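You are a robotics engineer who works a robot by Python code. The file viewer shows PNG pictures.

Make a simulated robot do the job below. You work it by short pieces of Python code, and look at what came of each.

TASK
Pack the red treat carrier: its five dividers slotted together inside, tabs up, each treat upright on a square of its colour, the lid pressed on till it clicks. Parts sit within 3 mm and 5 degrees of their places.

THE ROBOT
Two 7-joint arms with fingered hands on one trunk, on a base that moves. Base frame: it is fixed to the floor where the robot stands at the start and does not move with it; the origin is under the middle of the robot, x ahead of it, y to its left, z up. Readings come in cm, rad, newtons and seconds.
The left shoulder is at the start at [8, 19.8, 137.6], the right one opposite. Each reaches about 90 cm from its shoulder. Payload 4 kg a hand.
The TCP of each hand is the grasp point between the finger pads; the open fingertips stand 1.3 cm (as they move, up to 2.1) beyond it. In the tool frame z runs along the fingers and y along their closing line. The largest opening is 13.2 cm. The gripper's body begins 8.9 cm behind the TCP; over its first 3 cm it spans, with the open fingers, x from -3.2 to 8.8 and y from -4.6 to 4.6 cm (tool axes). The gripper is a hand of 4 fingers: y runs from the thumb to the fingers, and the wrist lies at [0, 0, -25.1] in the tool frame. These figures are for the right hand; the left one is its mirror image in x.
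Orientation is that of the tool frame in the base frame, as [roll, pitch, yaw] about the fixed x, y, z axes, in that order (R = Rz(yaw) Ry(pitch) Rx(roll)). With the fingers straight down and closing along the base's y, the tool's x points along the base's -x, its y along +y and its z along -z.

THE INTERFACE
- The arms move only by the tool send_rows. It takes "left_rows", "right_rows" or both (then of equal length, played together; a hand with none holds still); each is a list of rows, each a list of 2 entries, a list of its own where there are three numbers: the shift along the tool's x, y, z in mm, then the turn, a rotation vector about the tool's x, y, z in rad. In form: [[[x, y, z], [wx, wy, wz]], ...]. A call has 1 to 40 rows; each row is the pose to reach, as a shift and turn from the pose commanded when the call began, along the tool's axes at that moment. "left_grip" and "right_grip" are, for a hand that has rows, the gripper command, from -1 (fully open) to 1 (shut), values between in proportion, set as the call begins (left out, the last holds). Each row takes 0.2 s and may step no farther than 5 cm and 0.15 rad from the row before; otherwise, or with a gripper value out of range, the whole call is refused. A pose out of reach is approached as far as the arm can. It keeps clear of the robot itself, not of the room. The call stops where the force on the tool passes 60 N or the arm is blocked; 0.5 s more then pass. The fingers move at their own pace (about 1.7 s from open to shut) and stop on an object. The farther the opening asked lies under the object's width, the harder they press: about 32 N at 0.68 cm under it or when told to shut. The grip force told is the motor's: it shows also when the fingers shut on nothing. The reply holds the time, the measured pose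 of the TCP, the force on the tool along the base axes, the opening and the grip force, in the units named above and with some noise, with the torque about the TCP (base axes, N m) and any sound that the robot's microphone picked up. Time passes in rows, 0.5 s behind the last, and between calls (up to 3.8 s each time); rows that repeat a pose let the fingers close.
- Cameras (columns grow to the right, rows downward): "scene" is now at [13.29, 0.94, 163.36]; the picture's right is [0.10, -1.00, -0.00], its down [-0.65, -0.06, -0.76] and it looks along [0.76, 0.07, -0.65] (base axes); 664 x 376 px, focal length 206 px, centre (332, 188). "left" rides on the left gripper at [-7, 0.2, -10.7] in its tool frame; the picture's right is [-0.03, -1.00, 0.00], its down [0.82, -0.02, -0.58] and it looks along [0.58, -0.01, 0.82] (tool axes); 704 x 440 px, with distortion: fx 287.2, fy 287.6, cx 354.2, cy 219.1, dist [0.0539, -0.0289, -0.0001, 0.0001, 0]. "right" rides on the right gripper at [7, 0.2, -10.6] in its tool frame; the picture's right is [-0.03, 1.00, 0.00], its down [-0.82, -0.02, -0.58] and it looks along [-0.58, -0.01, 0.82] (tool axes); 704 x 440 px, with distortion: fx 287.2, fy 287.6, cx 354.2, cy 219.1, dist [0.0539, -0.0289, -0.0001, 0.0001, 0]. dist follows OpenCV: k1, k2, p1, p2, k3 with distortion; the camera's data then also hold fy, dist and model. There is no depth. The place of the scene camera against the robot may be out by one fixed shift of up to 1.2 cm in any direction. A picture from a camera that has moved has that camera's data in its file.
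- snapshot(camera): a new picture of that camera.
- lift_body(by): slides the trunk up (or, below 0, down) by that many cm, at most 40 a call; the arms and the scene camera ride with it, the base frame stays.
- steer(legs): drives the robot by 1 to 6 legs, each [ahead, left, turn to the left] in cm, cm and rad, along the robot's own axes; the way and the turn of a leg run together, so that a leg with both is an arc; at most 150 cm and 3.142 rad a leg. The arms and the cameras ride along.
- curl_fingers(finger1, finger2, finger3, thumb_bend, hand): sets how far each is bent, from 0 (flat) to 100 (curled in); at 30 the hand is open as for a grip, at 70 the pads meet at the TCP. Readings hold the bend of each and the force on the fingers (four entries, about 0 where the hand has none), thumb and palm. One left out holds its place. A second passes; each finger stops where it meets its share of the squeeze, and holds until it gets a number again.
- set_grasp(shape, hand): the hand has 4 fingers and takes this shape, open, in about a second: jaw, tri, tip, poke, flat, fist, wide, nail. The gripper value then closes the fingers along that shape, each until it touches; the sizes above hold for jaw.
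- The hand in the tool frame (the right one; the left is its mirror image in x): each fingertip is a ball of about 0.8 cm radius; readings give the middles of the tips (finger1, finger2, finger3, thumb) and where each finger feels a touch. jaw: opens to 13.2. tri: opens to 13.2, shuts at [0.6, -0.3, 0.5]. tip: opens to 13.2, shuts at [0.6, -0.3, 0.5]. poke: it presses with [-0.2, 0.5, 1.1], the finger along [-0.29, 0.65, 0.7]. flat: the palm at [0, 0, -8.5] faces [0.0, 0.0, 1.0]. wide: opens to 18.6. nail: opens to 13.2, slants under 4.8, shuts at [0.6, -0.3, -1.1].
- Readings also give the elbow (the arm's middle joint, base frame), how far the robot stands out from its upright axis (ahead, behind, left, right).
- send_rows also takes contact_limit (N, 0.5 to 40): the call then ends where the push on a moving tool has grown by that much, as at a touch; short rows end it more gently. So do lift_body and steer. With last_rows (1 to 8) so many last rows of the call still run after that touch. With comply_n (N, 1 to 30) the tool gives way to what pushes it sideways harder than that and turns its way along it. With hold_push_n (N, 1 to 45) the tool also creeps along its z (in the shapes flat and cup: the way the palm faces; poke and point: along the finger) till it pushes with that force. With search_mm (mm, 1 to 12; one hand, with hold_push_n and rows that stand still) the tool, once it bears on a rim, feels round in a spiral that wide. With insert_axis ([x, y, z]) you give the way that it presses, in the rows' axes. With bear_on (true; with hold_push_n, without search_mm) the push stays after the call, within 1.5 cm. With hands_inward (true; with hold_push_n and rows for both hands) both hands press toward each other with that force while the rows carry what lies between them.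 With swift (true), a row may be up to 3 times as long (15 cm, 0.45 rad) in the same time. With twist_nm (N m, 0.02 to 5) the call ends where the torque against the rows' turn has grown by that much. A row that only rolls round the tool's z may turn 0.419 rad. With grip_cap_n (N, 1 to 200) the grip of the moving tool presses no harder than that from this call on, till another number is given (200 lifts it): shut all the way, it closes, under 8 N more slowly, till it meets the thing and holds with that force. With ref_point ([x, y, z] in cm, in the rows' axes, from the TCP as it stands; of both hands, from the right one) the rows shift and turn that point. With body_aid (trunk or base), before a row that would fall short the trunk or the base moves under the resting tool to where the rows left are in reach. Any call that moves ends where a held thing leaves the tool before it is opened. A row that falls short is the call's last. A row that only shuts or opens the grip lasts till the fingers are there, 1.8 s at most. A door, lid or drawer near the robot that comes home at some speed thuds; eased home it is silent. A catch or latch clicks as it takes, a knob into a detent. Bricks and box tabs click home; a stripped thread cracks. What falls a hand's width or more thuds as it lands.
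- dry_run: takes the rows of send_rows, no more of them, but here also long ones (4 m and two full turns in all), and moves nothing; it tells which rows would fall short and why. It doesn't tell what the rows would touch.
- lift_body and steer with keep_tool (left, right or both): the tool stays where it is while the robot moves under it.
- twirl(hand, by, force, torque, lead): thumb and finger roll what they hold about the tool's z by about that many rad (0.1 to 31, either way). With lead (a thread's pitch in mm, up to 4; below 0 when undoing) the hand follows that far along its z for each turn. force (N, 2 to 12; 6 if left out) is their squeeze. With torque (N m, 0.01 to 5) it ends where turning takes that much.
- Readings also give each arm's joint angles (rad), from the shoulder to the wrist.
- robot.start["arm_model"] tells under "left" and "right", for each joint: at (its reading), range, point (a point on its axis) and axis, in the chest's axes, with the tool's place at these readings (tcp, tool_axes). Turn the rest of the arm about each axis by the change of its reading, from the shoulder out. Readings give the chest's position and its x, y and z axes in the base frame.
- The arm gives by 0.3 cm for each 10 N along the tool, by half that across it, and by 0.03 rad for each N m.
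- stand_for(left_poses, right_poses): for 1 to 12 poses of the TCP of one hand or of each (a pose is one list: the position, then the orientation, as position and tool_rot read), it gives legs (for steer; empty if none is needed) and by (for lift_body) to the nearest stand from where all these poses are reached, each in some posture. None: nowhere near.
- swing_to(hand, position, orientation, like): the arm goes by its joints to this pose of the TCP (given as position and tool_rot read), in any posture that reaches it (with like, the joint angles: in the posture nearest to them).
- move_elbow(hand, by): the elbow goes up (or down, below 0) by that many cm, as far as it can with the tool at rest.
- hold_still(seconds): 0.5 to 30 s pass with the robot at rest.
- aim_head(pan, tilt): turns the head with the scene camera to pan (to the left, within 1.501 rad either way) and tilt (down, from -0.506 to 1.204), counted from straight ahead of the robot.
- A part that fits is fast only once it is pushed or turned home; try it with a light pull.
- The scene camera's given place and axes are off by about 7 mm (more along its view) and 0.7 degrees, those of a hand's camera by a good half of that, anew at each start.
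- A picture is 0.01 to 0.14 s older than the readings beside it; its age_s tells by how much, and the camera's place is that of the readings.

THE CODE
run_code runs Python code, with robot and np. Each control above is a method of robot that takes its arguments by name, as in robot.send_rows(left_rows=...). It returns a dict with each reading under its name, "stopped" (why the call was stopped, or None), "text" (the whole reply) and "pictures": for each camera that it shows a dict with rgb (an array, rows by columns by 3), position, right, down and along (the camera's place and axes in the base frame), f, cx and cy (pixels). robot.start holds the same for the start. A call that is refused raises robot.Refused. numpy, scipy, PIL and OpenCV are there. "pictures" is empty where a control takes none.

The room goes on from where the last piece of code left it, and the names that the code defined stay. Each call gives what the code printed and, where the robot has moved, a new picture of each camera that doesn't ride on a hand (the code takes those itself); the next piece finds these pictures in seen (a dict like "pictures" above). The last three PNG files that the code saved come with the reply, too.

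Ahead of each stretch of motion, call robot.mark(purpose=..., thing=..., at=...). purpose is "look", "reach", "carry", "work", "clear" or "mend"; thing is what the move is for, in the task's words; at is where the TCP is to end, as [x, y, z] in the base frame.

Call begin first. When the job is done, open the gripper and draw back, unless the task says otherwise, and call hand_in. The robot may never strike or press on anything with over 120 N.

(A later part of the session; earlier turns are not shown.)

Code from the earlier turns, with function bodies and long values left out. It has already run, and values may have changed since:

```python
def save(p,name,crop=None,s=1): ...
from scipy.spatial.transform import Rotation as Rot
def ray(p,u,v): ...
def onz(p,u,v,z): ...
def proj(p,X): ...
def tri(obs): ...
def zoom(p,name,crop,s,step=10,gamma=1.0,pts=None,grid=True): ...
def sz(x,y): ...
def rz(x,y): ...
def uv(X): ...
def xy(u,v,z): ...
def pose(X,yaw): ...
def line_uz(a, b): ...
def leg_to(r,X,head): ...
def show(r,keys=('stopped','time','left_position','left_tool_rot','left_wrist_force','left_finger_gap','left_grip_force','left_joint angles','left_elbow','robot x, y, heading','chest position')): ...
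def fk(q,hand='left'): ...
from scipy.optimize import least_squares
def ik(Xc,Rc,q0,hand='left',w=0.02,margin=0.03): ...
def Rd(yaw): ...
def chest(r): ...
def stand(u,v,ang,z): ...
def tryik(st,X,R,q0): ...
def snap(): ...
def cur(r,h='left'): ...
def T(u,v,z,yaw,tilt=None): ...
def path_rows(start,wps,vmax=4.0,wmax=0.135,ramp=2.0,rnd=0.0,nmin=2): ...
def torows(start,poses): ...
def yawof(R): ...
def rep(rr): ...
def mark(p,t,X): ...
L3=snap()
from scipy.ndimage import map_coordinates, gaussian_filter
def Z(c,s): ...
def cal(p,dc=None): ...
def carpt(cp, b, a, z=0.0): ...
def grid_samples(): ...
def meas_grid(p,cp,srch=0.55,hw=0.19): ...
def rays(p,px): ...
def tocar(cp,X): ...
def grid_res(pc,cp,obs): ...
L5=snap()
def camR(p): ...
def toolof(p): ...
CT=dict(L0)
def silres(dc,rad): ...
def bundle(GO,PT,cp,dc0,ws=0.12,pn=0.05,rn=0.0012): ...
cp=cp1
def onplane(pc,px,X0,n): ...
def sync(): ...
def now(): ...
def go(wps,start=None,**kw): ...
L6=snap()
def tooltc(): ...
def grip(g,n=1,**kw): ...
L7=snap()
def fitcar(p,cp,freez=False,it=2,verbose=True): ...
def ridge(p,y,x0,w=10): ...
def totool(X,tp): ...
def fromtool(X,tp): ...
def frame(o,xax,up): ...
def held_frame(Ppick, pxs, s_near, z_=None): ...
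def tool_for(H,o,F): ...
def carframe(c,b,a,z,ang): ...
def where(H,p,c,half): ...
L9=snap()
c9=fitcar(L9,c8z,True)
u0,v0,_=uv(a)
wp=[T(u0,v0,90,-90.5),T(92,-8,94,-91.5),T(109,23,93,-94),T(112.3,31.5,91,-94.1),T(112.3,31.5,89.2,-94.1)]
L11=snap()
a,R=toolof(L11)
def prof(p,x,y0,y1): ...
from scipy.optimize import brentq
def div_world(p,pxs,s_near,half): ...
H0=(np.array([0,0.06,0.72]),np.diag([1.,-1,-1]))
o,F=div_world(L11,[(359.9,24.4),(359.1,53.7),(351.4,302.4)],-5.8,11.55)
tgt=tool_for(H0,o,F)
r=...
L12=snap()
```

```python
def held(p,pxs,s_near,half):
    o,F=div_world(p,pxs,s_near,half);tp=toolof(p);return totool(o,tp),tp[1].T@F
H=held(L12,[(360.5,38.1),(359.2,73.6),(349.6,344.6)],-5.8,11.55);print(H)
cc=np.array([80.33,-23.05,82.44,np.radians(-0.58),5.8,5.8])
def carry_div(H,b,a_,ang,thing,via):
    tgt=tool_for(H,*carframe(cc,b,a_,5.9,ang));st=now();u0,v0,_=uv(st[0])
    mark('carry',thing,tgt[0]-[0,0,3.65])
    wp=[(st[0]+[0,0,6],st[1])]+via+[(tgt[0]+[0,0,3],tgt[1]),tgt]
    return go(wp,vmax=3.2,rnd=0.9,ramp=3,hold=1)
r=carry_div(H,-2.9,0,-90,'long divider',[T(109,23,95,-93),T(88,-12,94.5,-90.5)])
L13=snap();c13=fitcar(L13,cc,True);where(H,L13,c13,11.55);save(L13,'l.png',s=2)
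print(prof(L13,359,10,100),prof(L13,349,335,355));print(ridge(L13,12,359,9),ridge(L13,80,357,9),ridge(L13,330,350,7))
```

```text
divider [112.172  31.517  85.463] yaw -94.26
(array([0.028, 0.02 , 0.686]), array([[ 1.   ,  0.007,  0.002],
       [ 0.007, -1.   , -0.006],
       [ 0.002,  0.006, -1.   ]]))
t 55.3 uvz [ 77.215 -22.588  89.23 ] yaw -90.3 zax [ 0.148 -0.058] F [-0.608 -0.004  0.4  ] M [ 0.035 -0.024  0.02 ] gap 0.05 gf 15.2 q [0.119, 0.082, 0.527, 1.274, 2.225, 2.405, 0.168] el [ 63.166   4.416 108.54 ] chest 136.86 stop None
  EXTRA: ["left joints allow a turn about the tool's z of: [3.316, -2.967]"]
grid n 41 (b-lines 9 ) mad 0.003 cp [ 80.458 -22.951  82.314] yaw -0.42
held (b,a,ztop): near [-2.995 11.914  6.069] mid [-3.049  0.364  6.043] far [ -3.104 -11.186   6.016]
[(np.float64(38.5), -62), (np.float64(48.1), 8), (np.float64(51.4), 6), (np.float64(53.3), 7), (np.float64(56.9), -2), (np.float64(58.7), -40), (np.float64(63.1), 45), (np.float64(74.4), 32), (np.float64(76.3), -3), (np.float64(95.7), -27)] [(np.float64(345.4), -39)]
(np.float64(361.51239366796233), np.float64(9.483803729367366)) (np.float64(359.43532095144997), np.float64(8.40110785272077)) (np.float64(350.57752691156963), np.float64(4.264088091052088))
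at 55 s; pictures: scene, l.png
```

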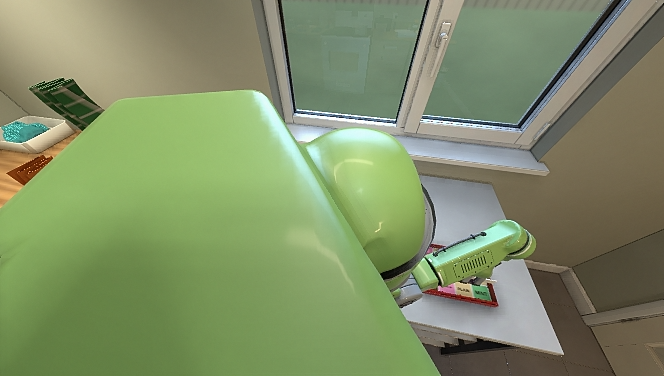

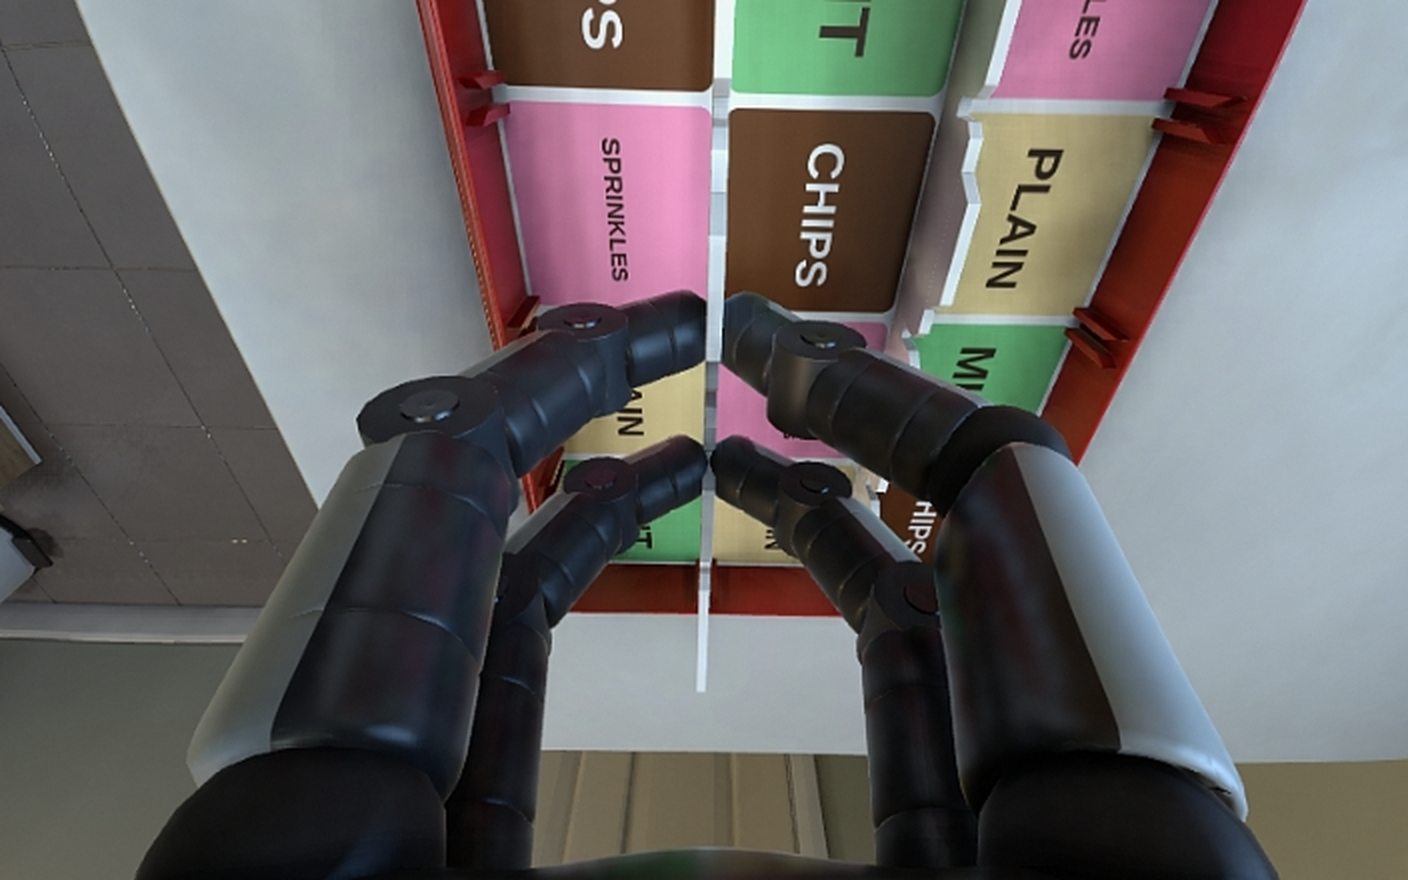

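```python
COL={(-1,1.5):'choc',(0,1.5):'mint',(1,1.5):'pink',(-1,.5):'pink',(0,.5):'choc',(1,.5):'plain',(-1,-.5):'plain',(0,-.5):'pink',(1,-.5):'mint',(-1,-1.5):'mint',(0,-1.5):'plain',(1,-1.5):'choc'}
BOX=[((-9.3,-12.2,0),(-8.75,12.2,2.5)),((8.75,-12.2,0),(9.3,12.2,2.5)),((-9.3,-12.2,0),(9.3,-11.62,2.5)),((-9.3,11.62,0),(9.3,12.2,2.5))]
def long_boxes(b): return [((b-.2,-11.6,0),(b+.2,11.6,2.3)),((b-.2,-4.7,0),(b+.2,4.7,3.3))]
def short_boxes(a): return [((-8.7,a-.2,0),(8.7,a+.2,2.3)),((-1.8,a-.2,0),(1.8,a+.2,3.3))]
BOX+=long_boxes(2.9)
def hits(o,X,lo,hi):
    d=X-o;d=np.where(abs(d)<1e-9,1e-9,d);t1=(np.array(lo)-o)/d;t2=(np.array(hi)-o)/d
    tn=np.minimum(t1,t2).max(1);tf=np.maximum(t1,t2).min(1);return (tn<tf)&(tn<1)&(tf>0)
def classify(c):
    r_,g,b=c;s=c.sum()+1e-6
    if g>r_*1.15 and g>b*1.03 and g>45: return 'mint'
    if r_>g*1.12 and b>g*1.06 and r_>70: return 'pink'
    if r_>g*1.2 and g>b*1.08 and r_<g*2.3 and r_>25: return 'choc'
    if g>b*1.13 and r_>g*.95 and r_<g*1.2 and r_>70: return 'plain'
def meas_sq(p,c,srch,extra=(),Hh=None,HW=2.73):
    img=p['rgb'].astype(float);pc=cal(p);o=tocar(c,pc['position'])[0];tp=toolof(p);obs=[];s=np.linspace(-srch-.12,srch+.12,41)
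    for (i,j),col in COL.items():
        for k,sg in((0,1),(0,-1),(1,1),(1,-1)):
            for t in np.linspace(-2.1,2.1,8):
                e=(i if k==0 else j)*5.8+sg*HW;tt=(j if k==0 else i)*5.8+t
                bb,aa=(e+sg*s,tt+0*s) if k==0 else (tt+0*s,e+sg*s)
                chk=np.array([[e+sg*d,tt,0.01] if k==0 else [tt,e+sg*d,0.01] for d in(-.25,-.05)])
                chk2=np.array([[e+sg*.06,tt,0.3] if k==0 else [tt,e+sg*.06,0.3]])
                if any(hits(o,chk,*bx).any() for bx in list(BOX)+list(extra)): continue
                X=carpt(c,bb,aa)
                if ((X[0]-pc['position'])@pc['along'])<3: continue
                px=proj(pc,X)
                if px.min()<2 or px[:,0].max()>701 or px[:,1].max()>400: continue
                if Hh is not None:
                    oo=(totool(pc['position'],tp)-Hh[0])@Hh[1];XX=(totool(carpt(c,bb[10:31:5],aa[10:31:5]),tp)-Hh[0])@Hh[1]
                    if hits(oo,XX,(-11.7,-.16,-2.3),(11.7,.16,1)).any(): continue
                pr=np.array([map_coordinates(img[...,ch],[px[:,1],px[:,0]],order=1) for ch in range(3)]).T
                if classify(pr[:3].mean(0))!=col: continue
                g=pr.min(1);dg=np.gradient(gaussian_filter(g,1.0));m=np.argmax(dg)
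                if m<4 or m>36: continue
                lo=g[max(0,m-10):m-3].min();hi=g[m:m+10].max();top=pr[m+np.argmax(g[m:m+10])]
                if hi-lo<18 or top.min()<0.72*top.max() or hi<70: continue
                th=(lo+hi)/2;n=m
                while n>0 and g[n]>th:n-=1
                while n<39 and g[n+1]<th:n+=1
                ss=s[n]+(s[1]-s[0])*(th-g[n])/(g[n+1]-g[n]+1e-9)
                Xe=carpt(c,e+sg*ss,tt) if k==0 else carpt(c,tt,e+sg*ss)
                obs.append((*proj(pc,Xe)[0],k,e/5.8,sg))
    return np.array(obs)
def fitsq(p,c,extra=(),Hh=None,plot=None,sr=(.3,.15,.1),freez=True):
    c=c.copy();pc=cal(p);z0=c[2];y0=c[3]
    for srch in sr:
        o=meas_sq(p,c,srch,extra,Hh)
        def f(x):
            q=c.copy();q[:4]=x[:4];return np.r_[grid_res(pc,q,o)-x[4]*o[:,4],x[4]*.5,(x[2]-z0)*(.03 if freez else 5),(x[3]-y0)*.3]
        s=least_squares(f,np.r_[c[:4],0],loss='cauchy',f_scale=0.03);c[:4]=s.x[:4]
    print('sq n',len(o),'b-edges',int((o[:,2]==0).sum()),'mad %.3f'%np.median(abs(s.fun)),'cp',c[:3],'yaw %.2f'%np.degrees(c[3]),'dw %.3f'%s.x[4])
    if plot: zoom(p,plot,(0,0,704,440),2,pts=o[:,:2],grid=False)
    return c
fitsq(L3,cp);fitsq(L9,c9);c13=fitsq(L13,c13,Hh=H,plot='a.png');where(H,L13,c13,11.55)
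```

```text
sq n 315 b-edges 150 mad 0.020 cp [ 80.252 -23.093  82.263] yaw -0.55 dw 0.005
sq n 144 b-edges 46 mad 0.004 cp [ 80.217 -23.125  82.425] yaw -0.66 dw 0.007
sq n 117 b-edges 31 mad 0.007 cp [ 80.439 -22.945  82.338] yaw -0.42 dw 0.010
held (b,a,ztop): near [-2.977 11.907  6.045] mid [-3.031  0.357  6.018] far [ -3.085 -11.193   5.992]
at 55 s; pictures: a.png
```

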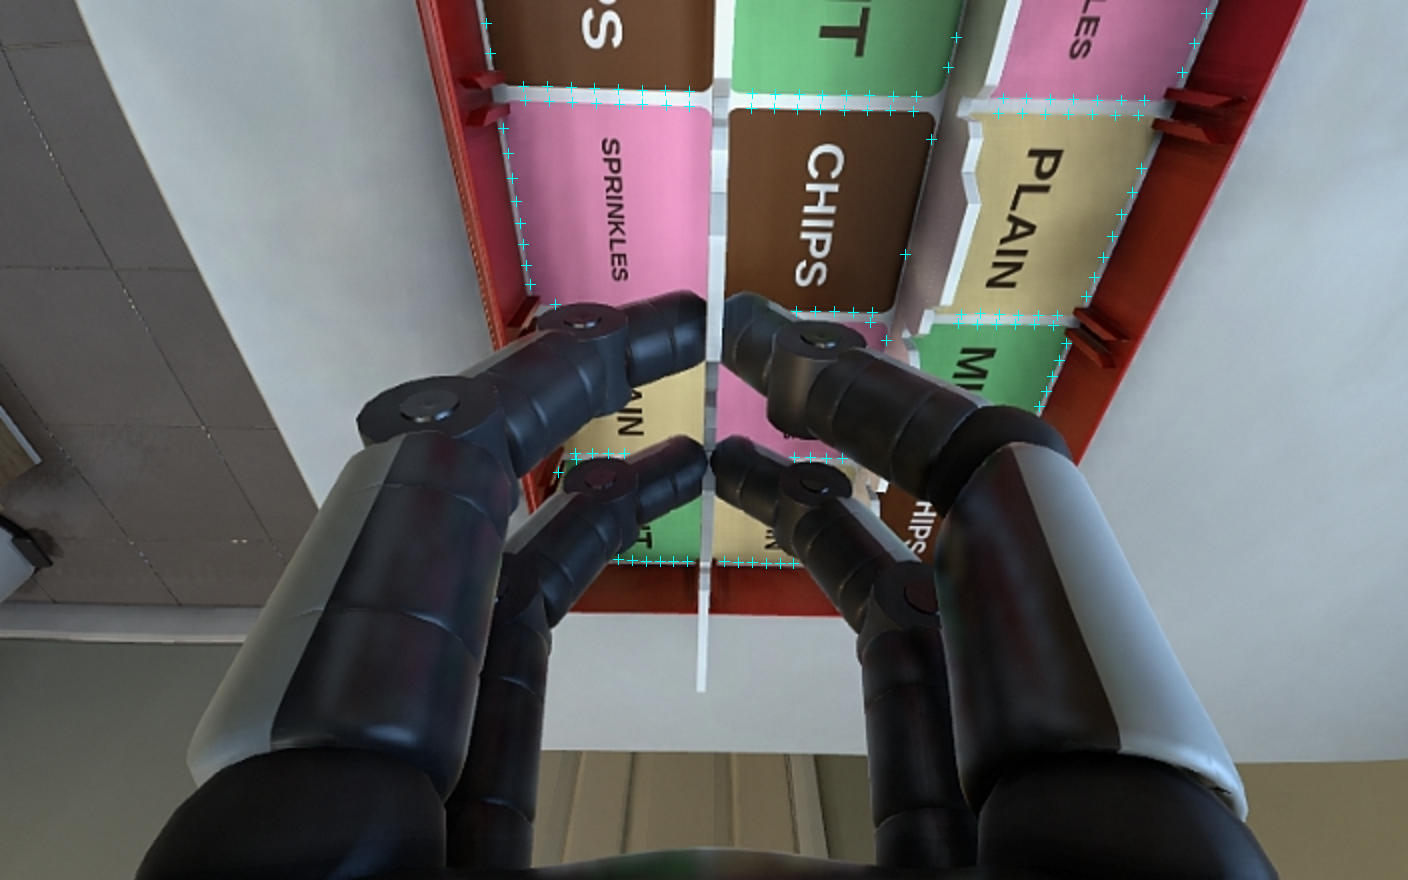

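```python
def insert_div(H,c,b,a_,ang,half,z1=5.15,zend=2.05,tol=0.2):
    go([tool_for(H,*carframe(c,b,a_,z1,ang))],vmax=0.5,ramp=1,hold=1)
    p=snap();c=fitsq(p,c,Hh=H);W=where(H,p,c,half)
    if np.abs(W[1,:2]-[b,a_]).max()>tol: return p,c,None
    rr=go([tool_for(H,*carframe(c,b,a_,W[1,2]-0.2,ang)),tool_for(H,*carframe(c,b,a_,zend,ang))],vmax=0.3,ramp=1,contact_limit=3)
    p=snap();c=fitsq(p,c,Hh=H);W=where(H,p,c,half);return p,c,rr
L14,c14,r=insert_div(H,c13,-2.9,0,-90,11.55);save(L14,'l.png',s=2)
```

```text
t 56.3 uvz [ 77.503 -23.015  88.31 ] yaw -90.4 zax [0.034 0.057] F [0.197 0.034 0.7  ] M [ 0.031 -0.005  0.   ] gap 0.04 gf 14.6 q [0.12, 0.106, 0.494, 1.257, 2.258, 2.361, 0.195] el [ 63.229   4.113 108.44 ] chest 136.86 stop None
  EXTRA: ["left joints allow a turn about the tool's z of: [3.316, -2.793]"]
sq n 115 b-edges 33 mad 0.006 cp [ 80.151 -22.957  82.397] yaw -0.53 dw 0.011
held (b,a,ztop): near [-2.793 11.523  5.195] mid [-2.845 -0.027  5.144] far [ -2.896 -11.577   5.094]
t 58.2 uvz [ 77.324 -23.036  87.19 ] yaw -90.0 zax [ 0.493 -0.744] F [1.568 1.49  1.6  ] M [-0.218 -0.028  0.06 ] gap 0.03 gf 15.1 q [0.117, 0.103, 0.457, 1.276, 2.3, 2.295, 0.255] el [ 63.052   4.549 107.72 ] chest 136.86 stop stopped in row 7 (left hand): the force on the tool changed by as much as was asked; the commanded pose now lies on the row's line, as far along as the tool got
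  EXTRA: ["left joints allow a turn about the tool's z of: [3.316, -2.793]", "stopped in row 7 (left hand): the force on the tool changed by as much as was asked; the commanded pose now lies on the row's line, as far along as the tool got"]
sq n 112 b-edges 34 mad 0.006 cp [ 80.218 -23.049  82.337] yaw -0.59 dw 0.011
held (b,a,ztop): near [-3.011 11.494  3.931] mid [-2.945 -0.055  4.053] far [ -2.88  -11.604   4.175]
at 58 s; pictures: scene, l.png
```

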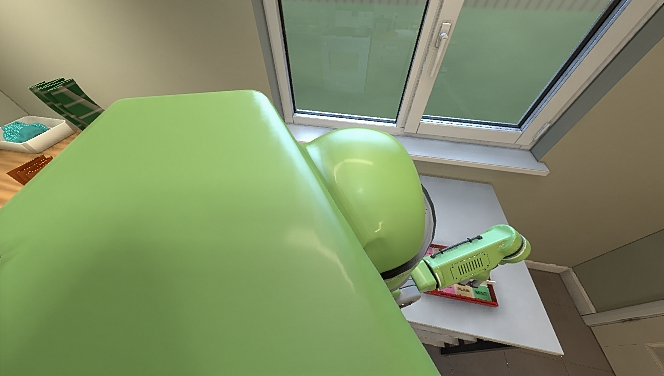

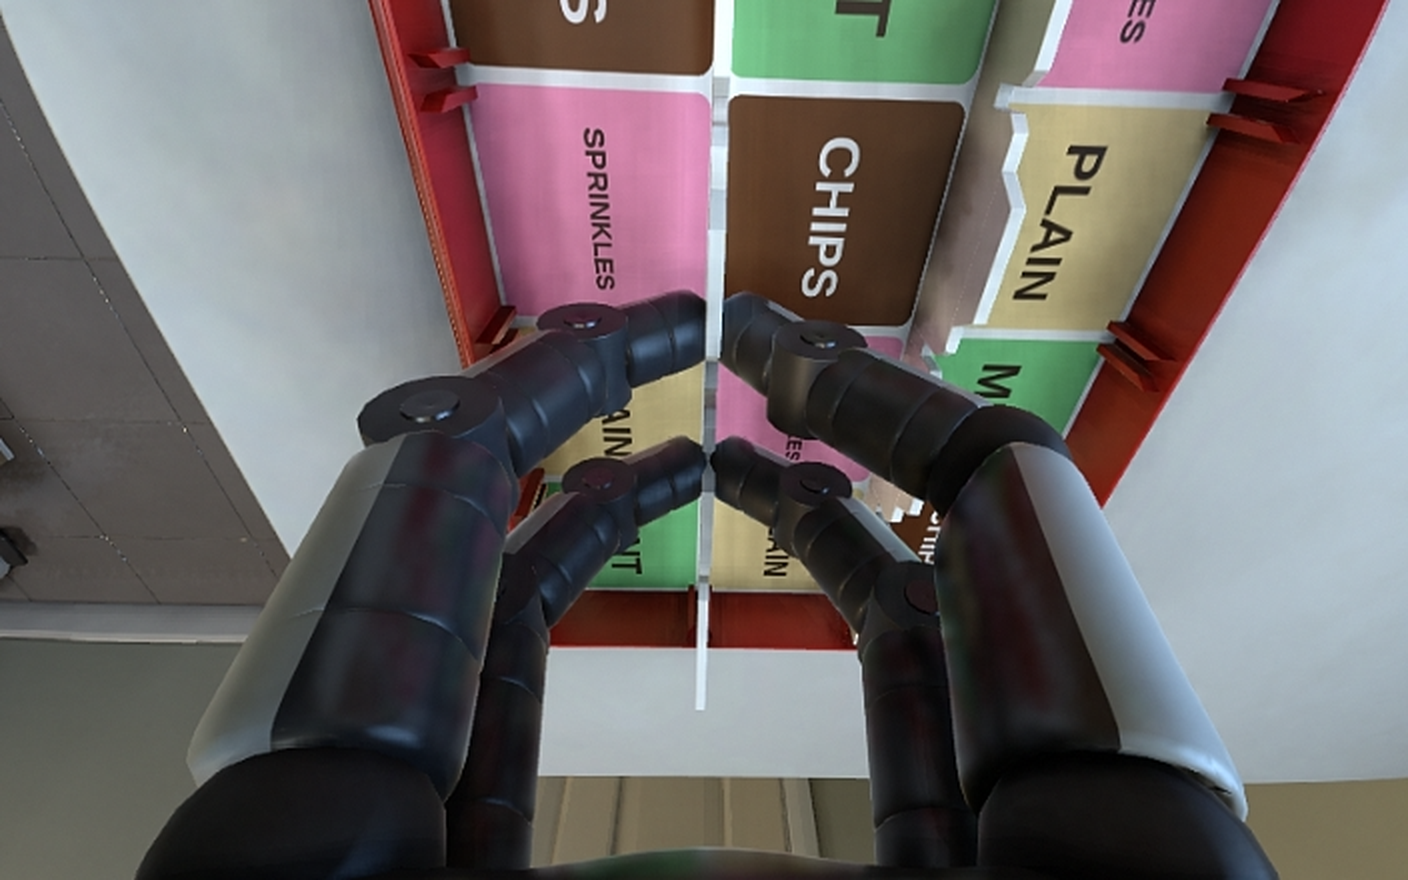

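```python
for p in (L13,L14):
    print(prof(p,358,10,125));print(prof(p,354,165,290));print(prof(p,350,280,365))
zoom(L13,'a.png',(330,0,390,200),5);zoom(L14,'b.png',(330,0,390,200),5);zoom(L14,'c.png',(320,240,380,370),7)
```

```text
[(np.float64(38.5), -66), (np.float64(48.1), 7), (np.float64(51.4), 7), (np.float64(53.3), 6), (np.float64(56.8), -3), (np.float64(58.7), -39), (np.float64(63.1), 47), (np.float64(66.2), 2), (np.float64(74.3), 30), (np.float64(76.5), -4), (np.float64(95.7), -25), (np.float64(117.4), 39), (np.float64(119.3), -1)]
[(np.float64(169.7), 2), (np.float64(180.2), -107), (np.float64(184.4), 14), (np.float64(187.5), 6), (np.float64(193.9), -22), (np.float64(195.3), -26), (np.float64(203.2), 34), (np.float64(213.6), -16), (np.float64(220.7), -15), (np.float64(225.4), -4), (np.float64(227.5), -53), (np.float64(232.6), 47), (np.float64(244.8), 46), (np.float64(280.4), 15), (np.float64(283.1), -66), (np.float64(286.3), 29)]
[(np.float64(283.1), -57), (np.float64(286.1), 41), (np.float64(289.4), 9), (np.float64(294.8), 49), (np.float64(345.4), -46)]
[(np.float64(37.8), -68), (np.float64(47.9), -2), (np.float64(51.3), 15), (np.float64(53.5), 11), (np.float64(56.6), -6), (np.float64(60.2), -43), (np.float64(62.6), 50), (np.float64(72.6), 24), (np.float64(85.6), -6), (np.float64(94.2), -29), (np.float64(114.4), 23)]
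[(np.float64(177.7), -36), (np.float64(180.1), -65), (np.float64(183.5), 11), (np.float64(187.5), 9), (np.float64(193.5), -20), (np.float64(196.5), -7), (np.float64(203.8), 22), (np.float64(213.2), -5), (np.float64(226.4), -46), (np.float64(229.5), -13), (np.float64(232.3), 36), (np.float64(236.8), 8), (np.float64(245.7), 60), (np.float64(282.3), 0), (np.float64(287.2), -44)]
[(np.float64(281.4), 6), (np.float64(287.2), -65), (np.float64(290.9), 38), (np.float64(299.7), 49), (np.float64(354.5), -44)]
at 58 s; pictures: a.png, b.png, c.png
```

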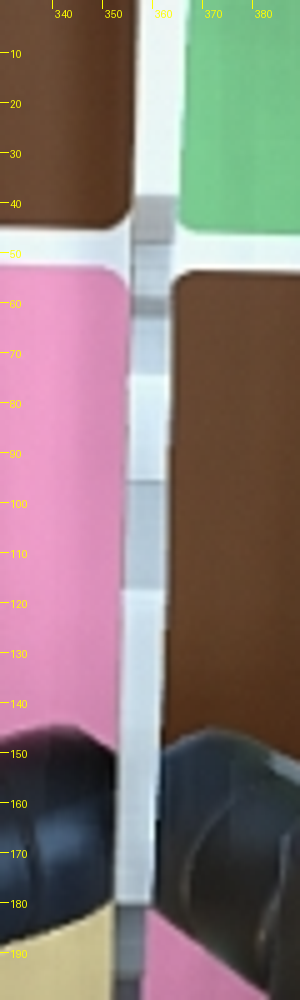

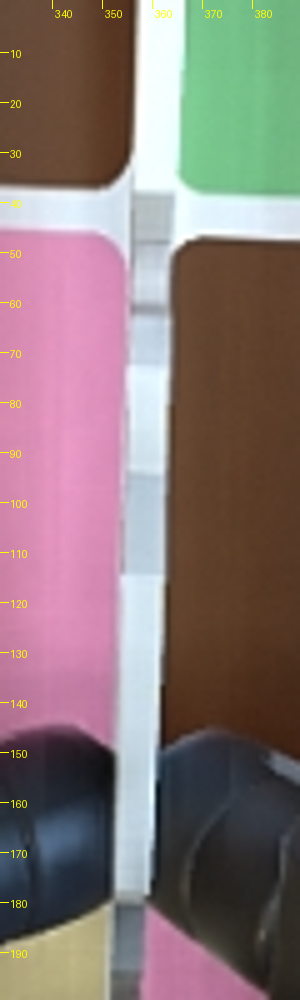

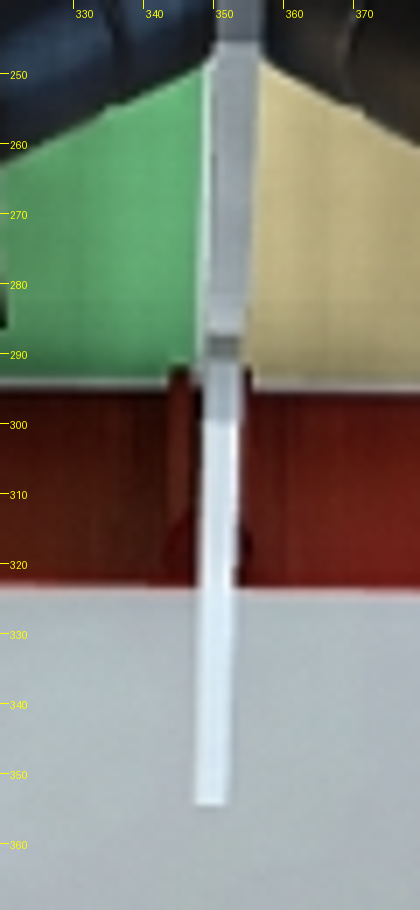

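```python
def refit_held(H,feat):
    # feat: (height above top edge, y px before, y px now, x px)
    ct=cal(CT);Xd=[]
    for h,y0,y1,x in feat:
        X=onplane(ct,(x,y0),H[0]+H[1][:,2]*h,H[1][:,2]);Xd.append([(X-H[0])@H[1][:,0],0,h])
    Xd=np.array(Xd)
    def mk(x): return H[0]+H[1]@[x[0],0,x[1]],H[1]@Rot.from_rotvec([0,x[2],0]).as_matrix()
    def f(x):
        h=mk(x);return proj(ct,h[0]+Xd@h[1].T)[:,1]-[q[2] for q in feat]
    s=least_squares(f,np.zeros(3));print('s',Xd[:,0],'slip',s.x,np.degrees(s.x[2]),'res',s.fun);return mk(s.x)
H2=refit_held(H,[(0,38.5,37.8,360),(0,74.3,72.6,359),(0,95.7,94.2,358),(1,117.4,114.4,358),(1,180.2,178.5,356),(1,244.8,245.7,353),(0,294.8,299.7,351),(0,345.4,354.5,350)])
where(H2,L14,c14,11.55);tp=toolof(L14)
print('bottom corners',tocar(c14,fromtool([H2[0]+H2[1]@[s,0,-2.25] for s in(-11.55,11.55)],tp)))
```

```text
s [-6.303 -5.264 -4.571 -4.096 -1.668  1.703  6.414 11.646] slip [-0.016  0.057 -0.051] -2.9215758401697416 res [-0.212  0.337  0.072 -0.124 -0.109 -0.     0.171 -0.119]
held (b,a,ztop): near [-3.008 11.489  3.4  ] mid [-2.946 -0.039  4.11 ] far [ -2.884 -11.567   4.821]
bottom corners [[ -2.994  11.351   1.154]
 [ -2.87  -11.705   2.575]]
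at 58 s; pictures: none, as the robot has not moved
```

```python
H=H2
def divpose(H,c,b,a_,zbot,ang,tilt):
    o,F=carframe(c,b,a_,zbot,ang);F=F@Rot.from_rotvec([0,-np.radians(tilt),0]).as_matrix()   # far end up for tilt>0
    return tool_for(H,o+F[:,2]*2.25,F)
mark('mend','long divider',divpose(H,c14,-2.9,.04,0,-90,0)[0])
r=go([divpose(H,c14,-2.9,0.08,2.3,-90,1.8)],vmax=0.15,wmax=0.008,ramp=1,hold=1)
p=snap();c=fitsq(p,c14,Hh=H);tp=toolof(p);print('bottom corners',tocar(c,fromtool([H[0]+H[1]@[s,0,-2.25] for s in(-11.55,11.55)],tp)));print(prof(p,358,10,125),prof(p,350,280,365))
L15,c15=p,c
```

```text
t 59.5 uvz [ 77.345 -22.87   87.58 ] yaw -90.2 zax [0.382 1.488] F [-0.403 -1.186  0.3  ] M [ 0.002 -0.01  -0.01 ] gap 0.02 gf 15.4 q [0.112, 0.122, 0.473, 1.237, 2.253, 2.344, 0.215] el [ 63.122   3.678 108.49 ] chest 136.86 stop None
  EXTRA: ["left joints allow a turn about the tool's z of: [3.316, -2.793]"]
sq n 112 b-edges 35 mad 0.005 cp [ 80.325 -23.142  82.383] yaw -0.58 dw 0.009
bottom corners [[ -2.859  11.582   1.815]
 [ -2.888 -11.51    2.417]]
[(np.float64(38.4), -55), (np.float64(47.9), -2), (np.float64(48.2), 4), (np.float64(51.1), 12), (np.float64(53.9), 11), (np.float64(59.5), -28), (np.float64(63.1), 38), (np.float64(73.8), 32), (np.float64(85.3), -6), (np.float64(95.5), -24), (np.float64(116.4), 37)] [(np.float64(282.4), 22), (np.float64(284.6), -83), (np.float64(288.3), 47), (np.float64(296.9), 39), (np.float64(349.2), -33)]
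at 60 s; pictures: scene
```

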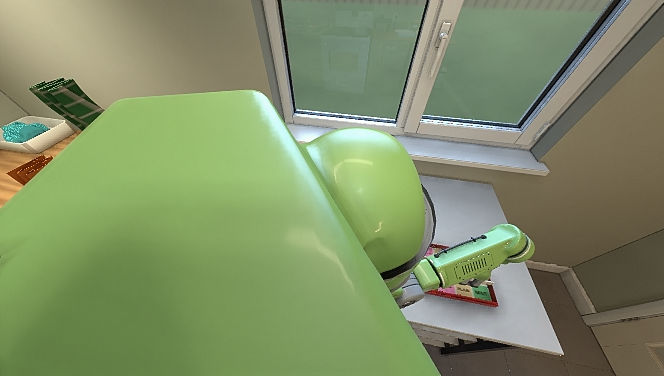

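```python
H=refit_held(H,[(0,37.8,38.4,360),(0,72.6,73.8,359),(0,94.2,95.5,358),(1,114.4,116.4,358),(0,299.7,296.9,351),(0,354.5,349.2,350)])
tp=toolof(L15);print('bottom corners',tocar(c15,fromtool([H[0]+H[1]@[s,0,-2.25] for s in(-11.55,11.55)],tp)))
mark('carry','long divider',divpose(H,c15,-2.9,.04,0,-90,0)[0])
r=go([divpose(H,c15,-2.9,0.04,1.5,-90,0),divpose(H,c15,-2.9,0.04,-0.25,-90,0)],vmax=0.25,wmax=0.008,ramp=1,contact_limit=3)
L16=snap();c16=fitsq(L16,c15,Hh=H);where(H,L16,c16,11.55);save(L16,'l.png',s=2);print(prof(L16,350,280,365))
```

```text
s [-6.297 -5.274 -4.573 -4.092  6.4   11.658] slip [ 0.015 -0.022  0.031] 1.77962733644891 res [ 0.154 -0.16  -0.191  0.171 -0.013  0.028]
bottom corners [[ -2.86   11.641   2.152]
 [ -2.887 -11.459   2.036]]
t 61.1 uvz [ 77.452 -22.841  86.87 ] yaw -90.2 zax [0.152 1.031] F [ 0.432 -0.737  0.2  ] M [0.049 0.009 0.   ] gap 0.02 gf 15.1 q [0.113, 0.126, 0.456, 1.237, 2.278, 2.316, 0.236] el [ 63.118   4.053 108.28 ] chest 136.86 stop stopped in row 6 (left hand): the force on the tool changed by as much as was asked; the commanded pose now lies on the row's line, as far along as the tool got
  EXTRA: ["left joints allow a turn about the tool's z of: [3.316, -2.793]", "stopped in row 6 (left hand): the force on the tool changed by as much as was asked; the commanded pose now lies on the row's line, as far along as the tool got"]
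sq n 115 b-edges 35 mad 0.007 cp [ 80.122 -23.073  82.413] yaw -0.53 dw 0.011
held (b,a,ztop): near [-2.883 11.613  3.804] mid [-2.882  0.063  3.788] far [ -2.88  -11.487   3.772]
[(np.float64(281.4), 28), (np.float64(283.9), -92), (np.float64(287.4), 48), (np.float64(295.9), 38), (np.float64(347.4), -35)]
at 61 s; pictures: scene, l.png
```

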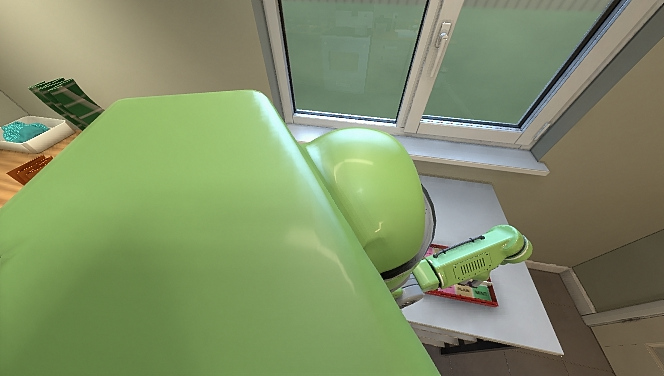

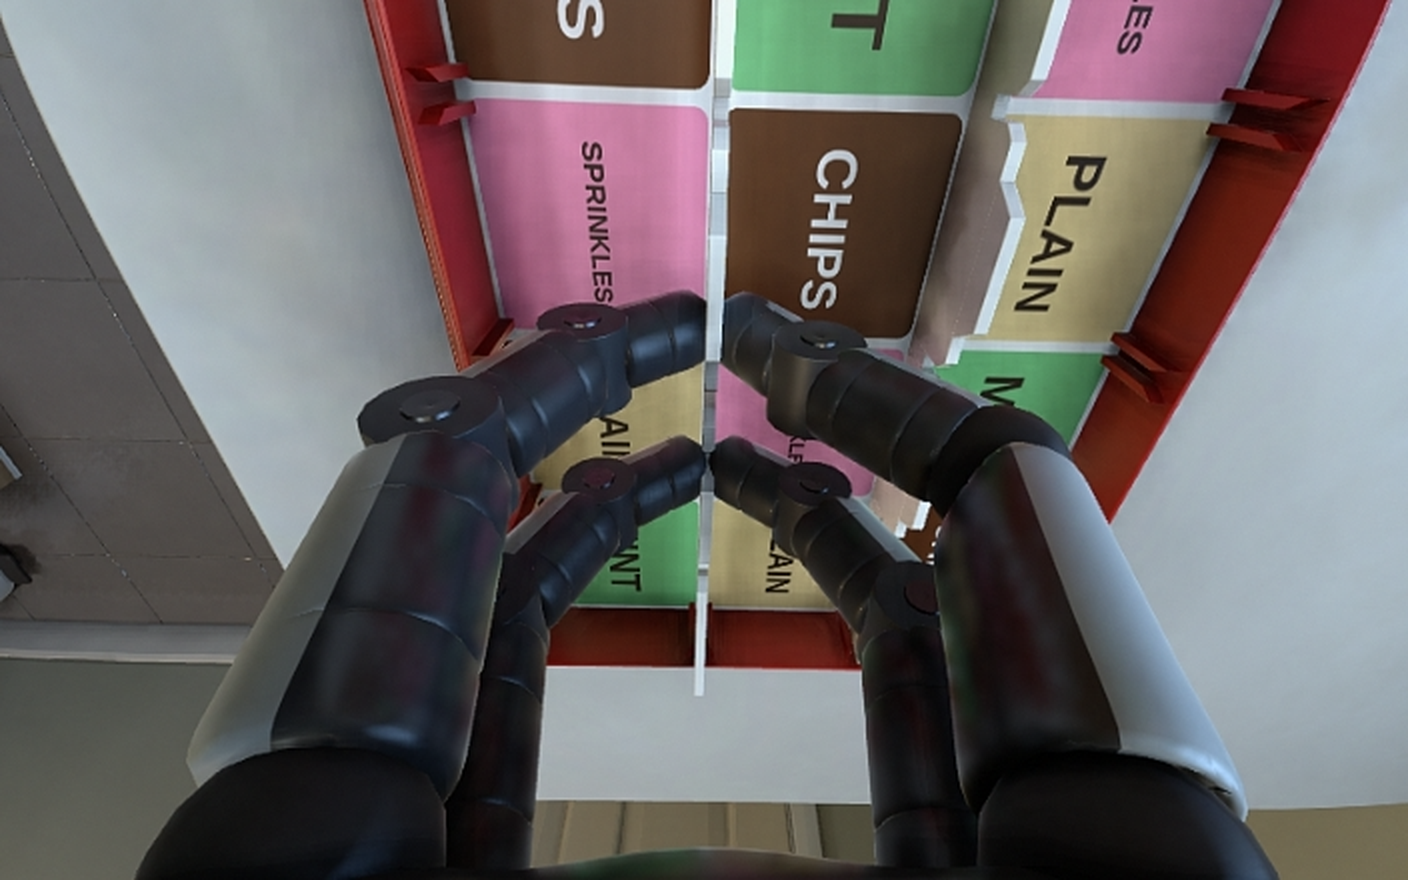

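```python
r=go([divpose(H,c16,-2.9,0.02,-0.2,-90,0)],vmax=0.25,wmax=0.008,ramp=1,contact_limit=5)
L16=snap();c16=fitsq(L16,c16,Hh=H);where(H,L16,c16,11.55);save(L16,'l.png',s=2);print(prof(L16,350,280,365))
```

```text
t 63.3 uvz [ 77.272 -22.913  85.53 ] yaw -90.1 zax [0.323 0.973] F [ 1.118 -0.009  0.7  ] M [-0.082 -0.055  0.03 ] gap 0.03 gf 15.0 q [0.112, 0.133, 0.417, 1.234, 2.321, 2.25, 0.283] el [ 62.834   3.993 107.93 ] chest 136.86 stop stopped in row 8 (left hand): the force on the tool changed by as much as was asked; the commanded pose now lies on the row's line, as far along as the tool got
  EXTRA: ["left joints allow a turn about the tool's z of: [3.316, -2.793]", "stopped in row 8 (left hand): the force on the tool changed by as much as was asked; the commanded pose now lies on the row's line, as far along as the tool got"]
sq n 117 b-edges 38 mad 0.008 cp [ 80.243 -23.043  82.406] yaw -0.51 dw 0.010
held (b,a,ztop): near [-3.014 11.621  2.307] mid [-2.997  0.071  2.328] far [ -2.979 -11.479   2.349]
[(np.float64(281.9), 22), (np.float64(284.2), -70), (np.float64(288.2), 45), (np.float64(296.4), 42), (np.float64(348.7), -217), (np.float64(352.0), 167), (np.float64(354.3), -5)]
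at 63 s; pictures: scene, l.png
```

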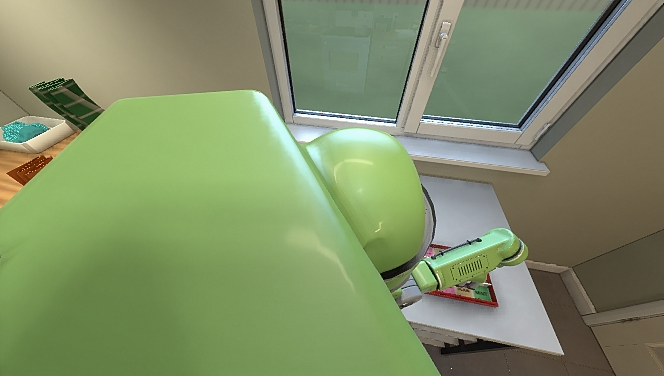

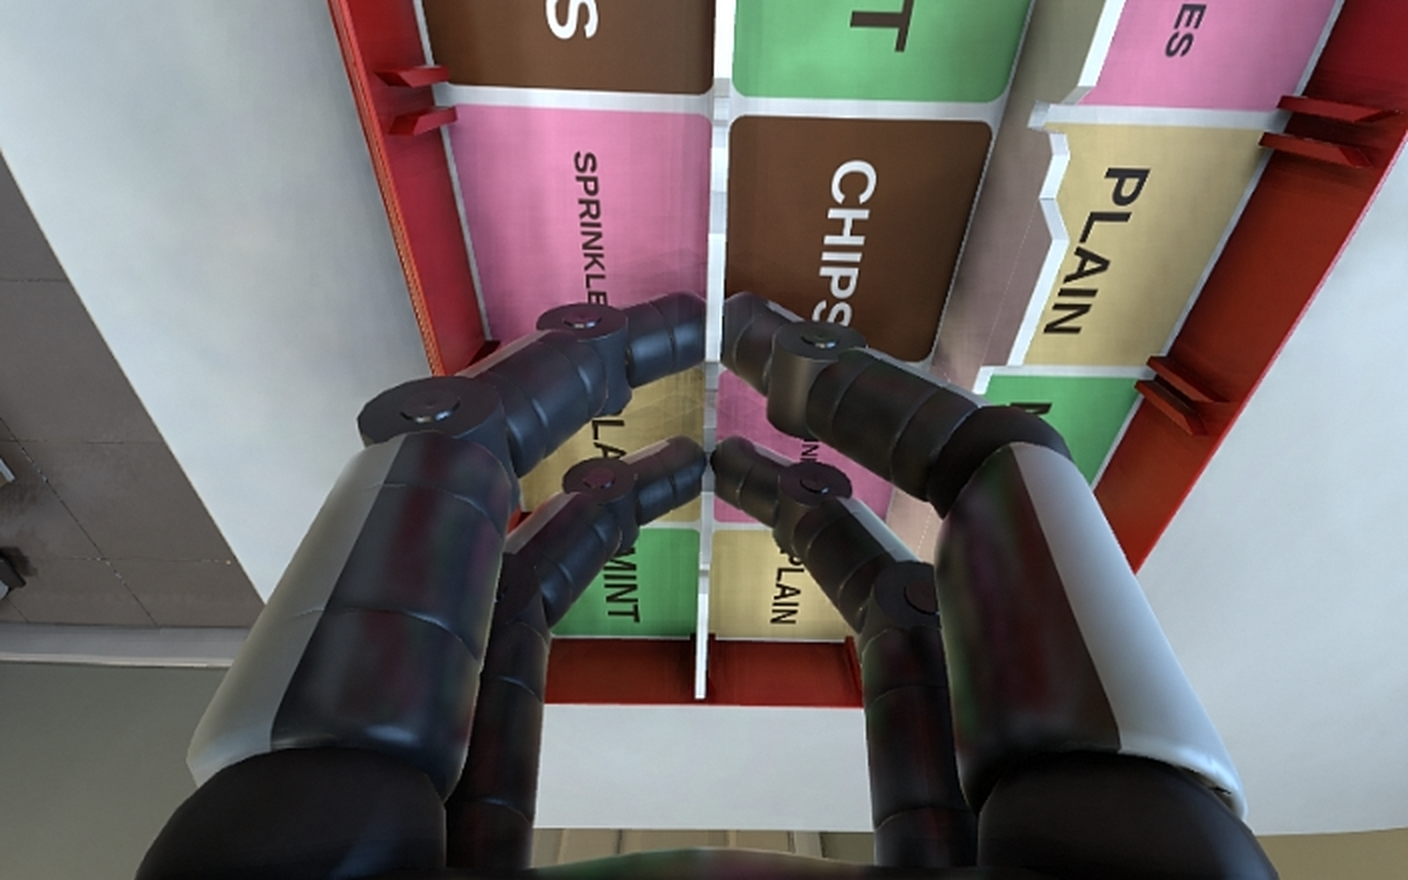

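```python
BOX+=long_boxes(-2.9);cc=c16.copy()
zoom(L5,'a.png',(0,40,290,270),5,step=20,gamma=.7)
zoom(L6,'b.png',(0,0,260,330),3.5,step=20,gamma=.7)
zoom(L7,'c.png',(0,0,260,330),3.5,step=20,gamma=.7)
```

```text
at 63 s; pictures: a.png, b.png, c.png
```

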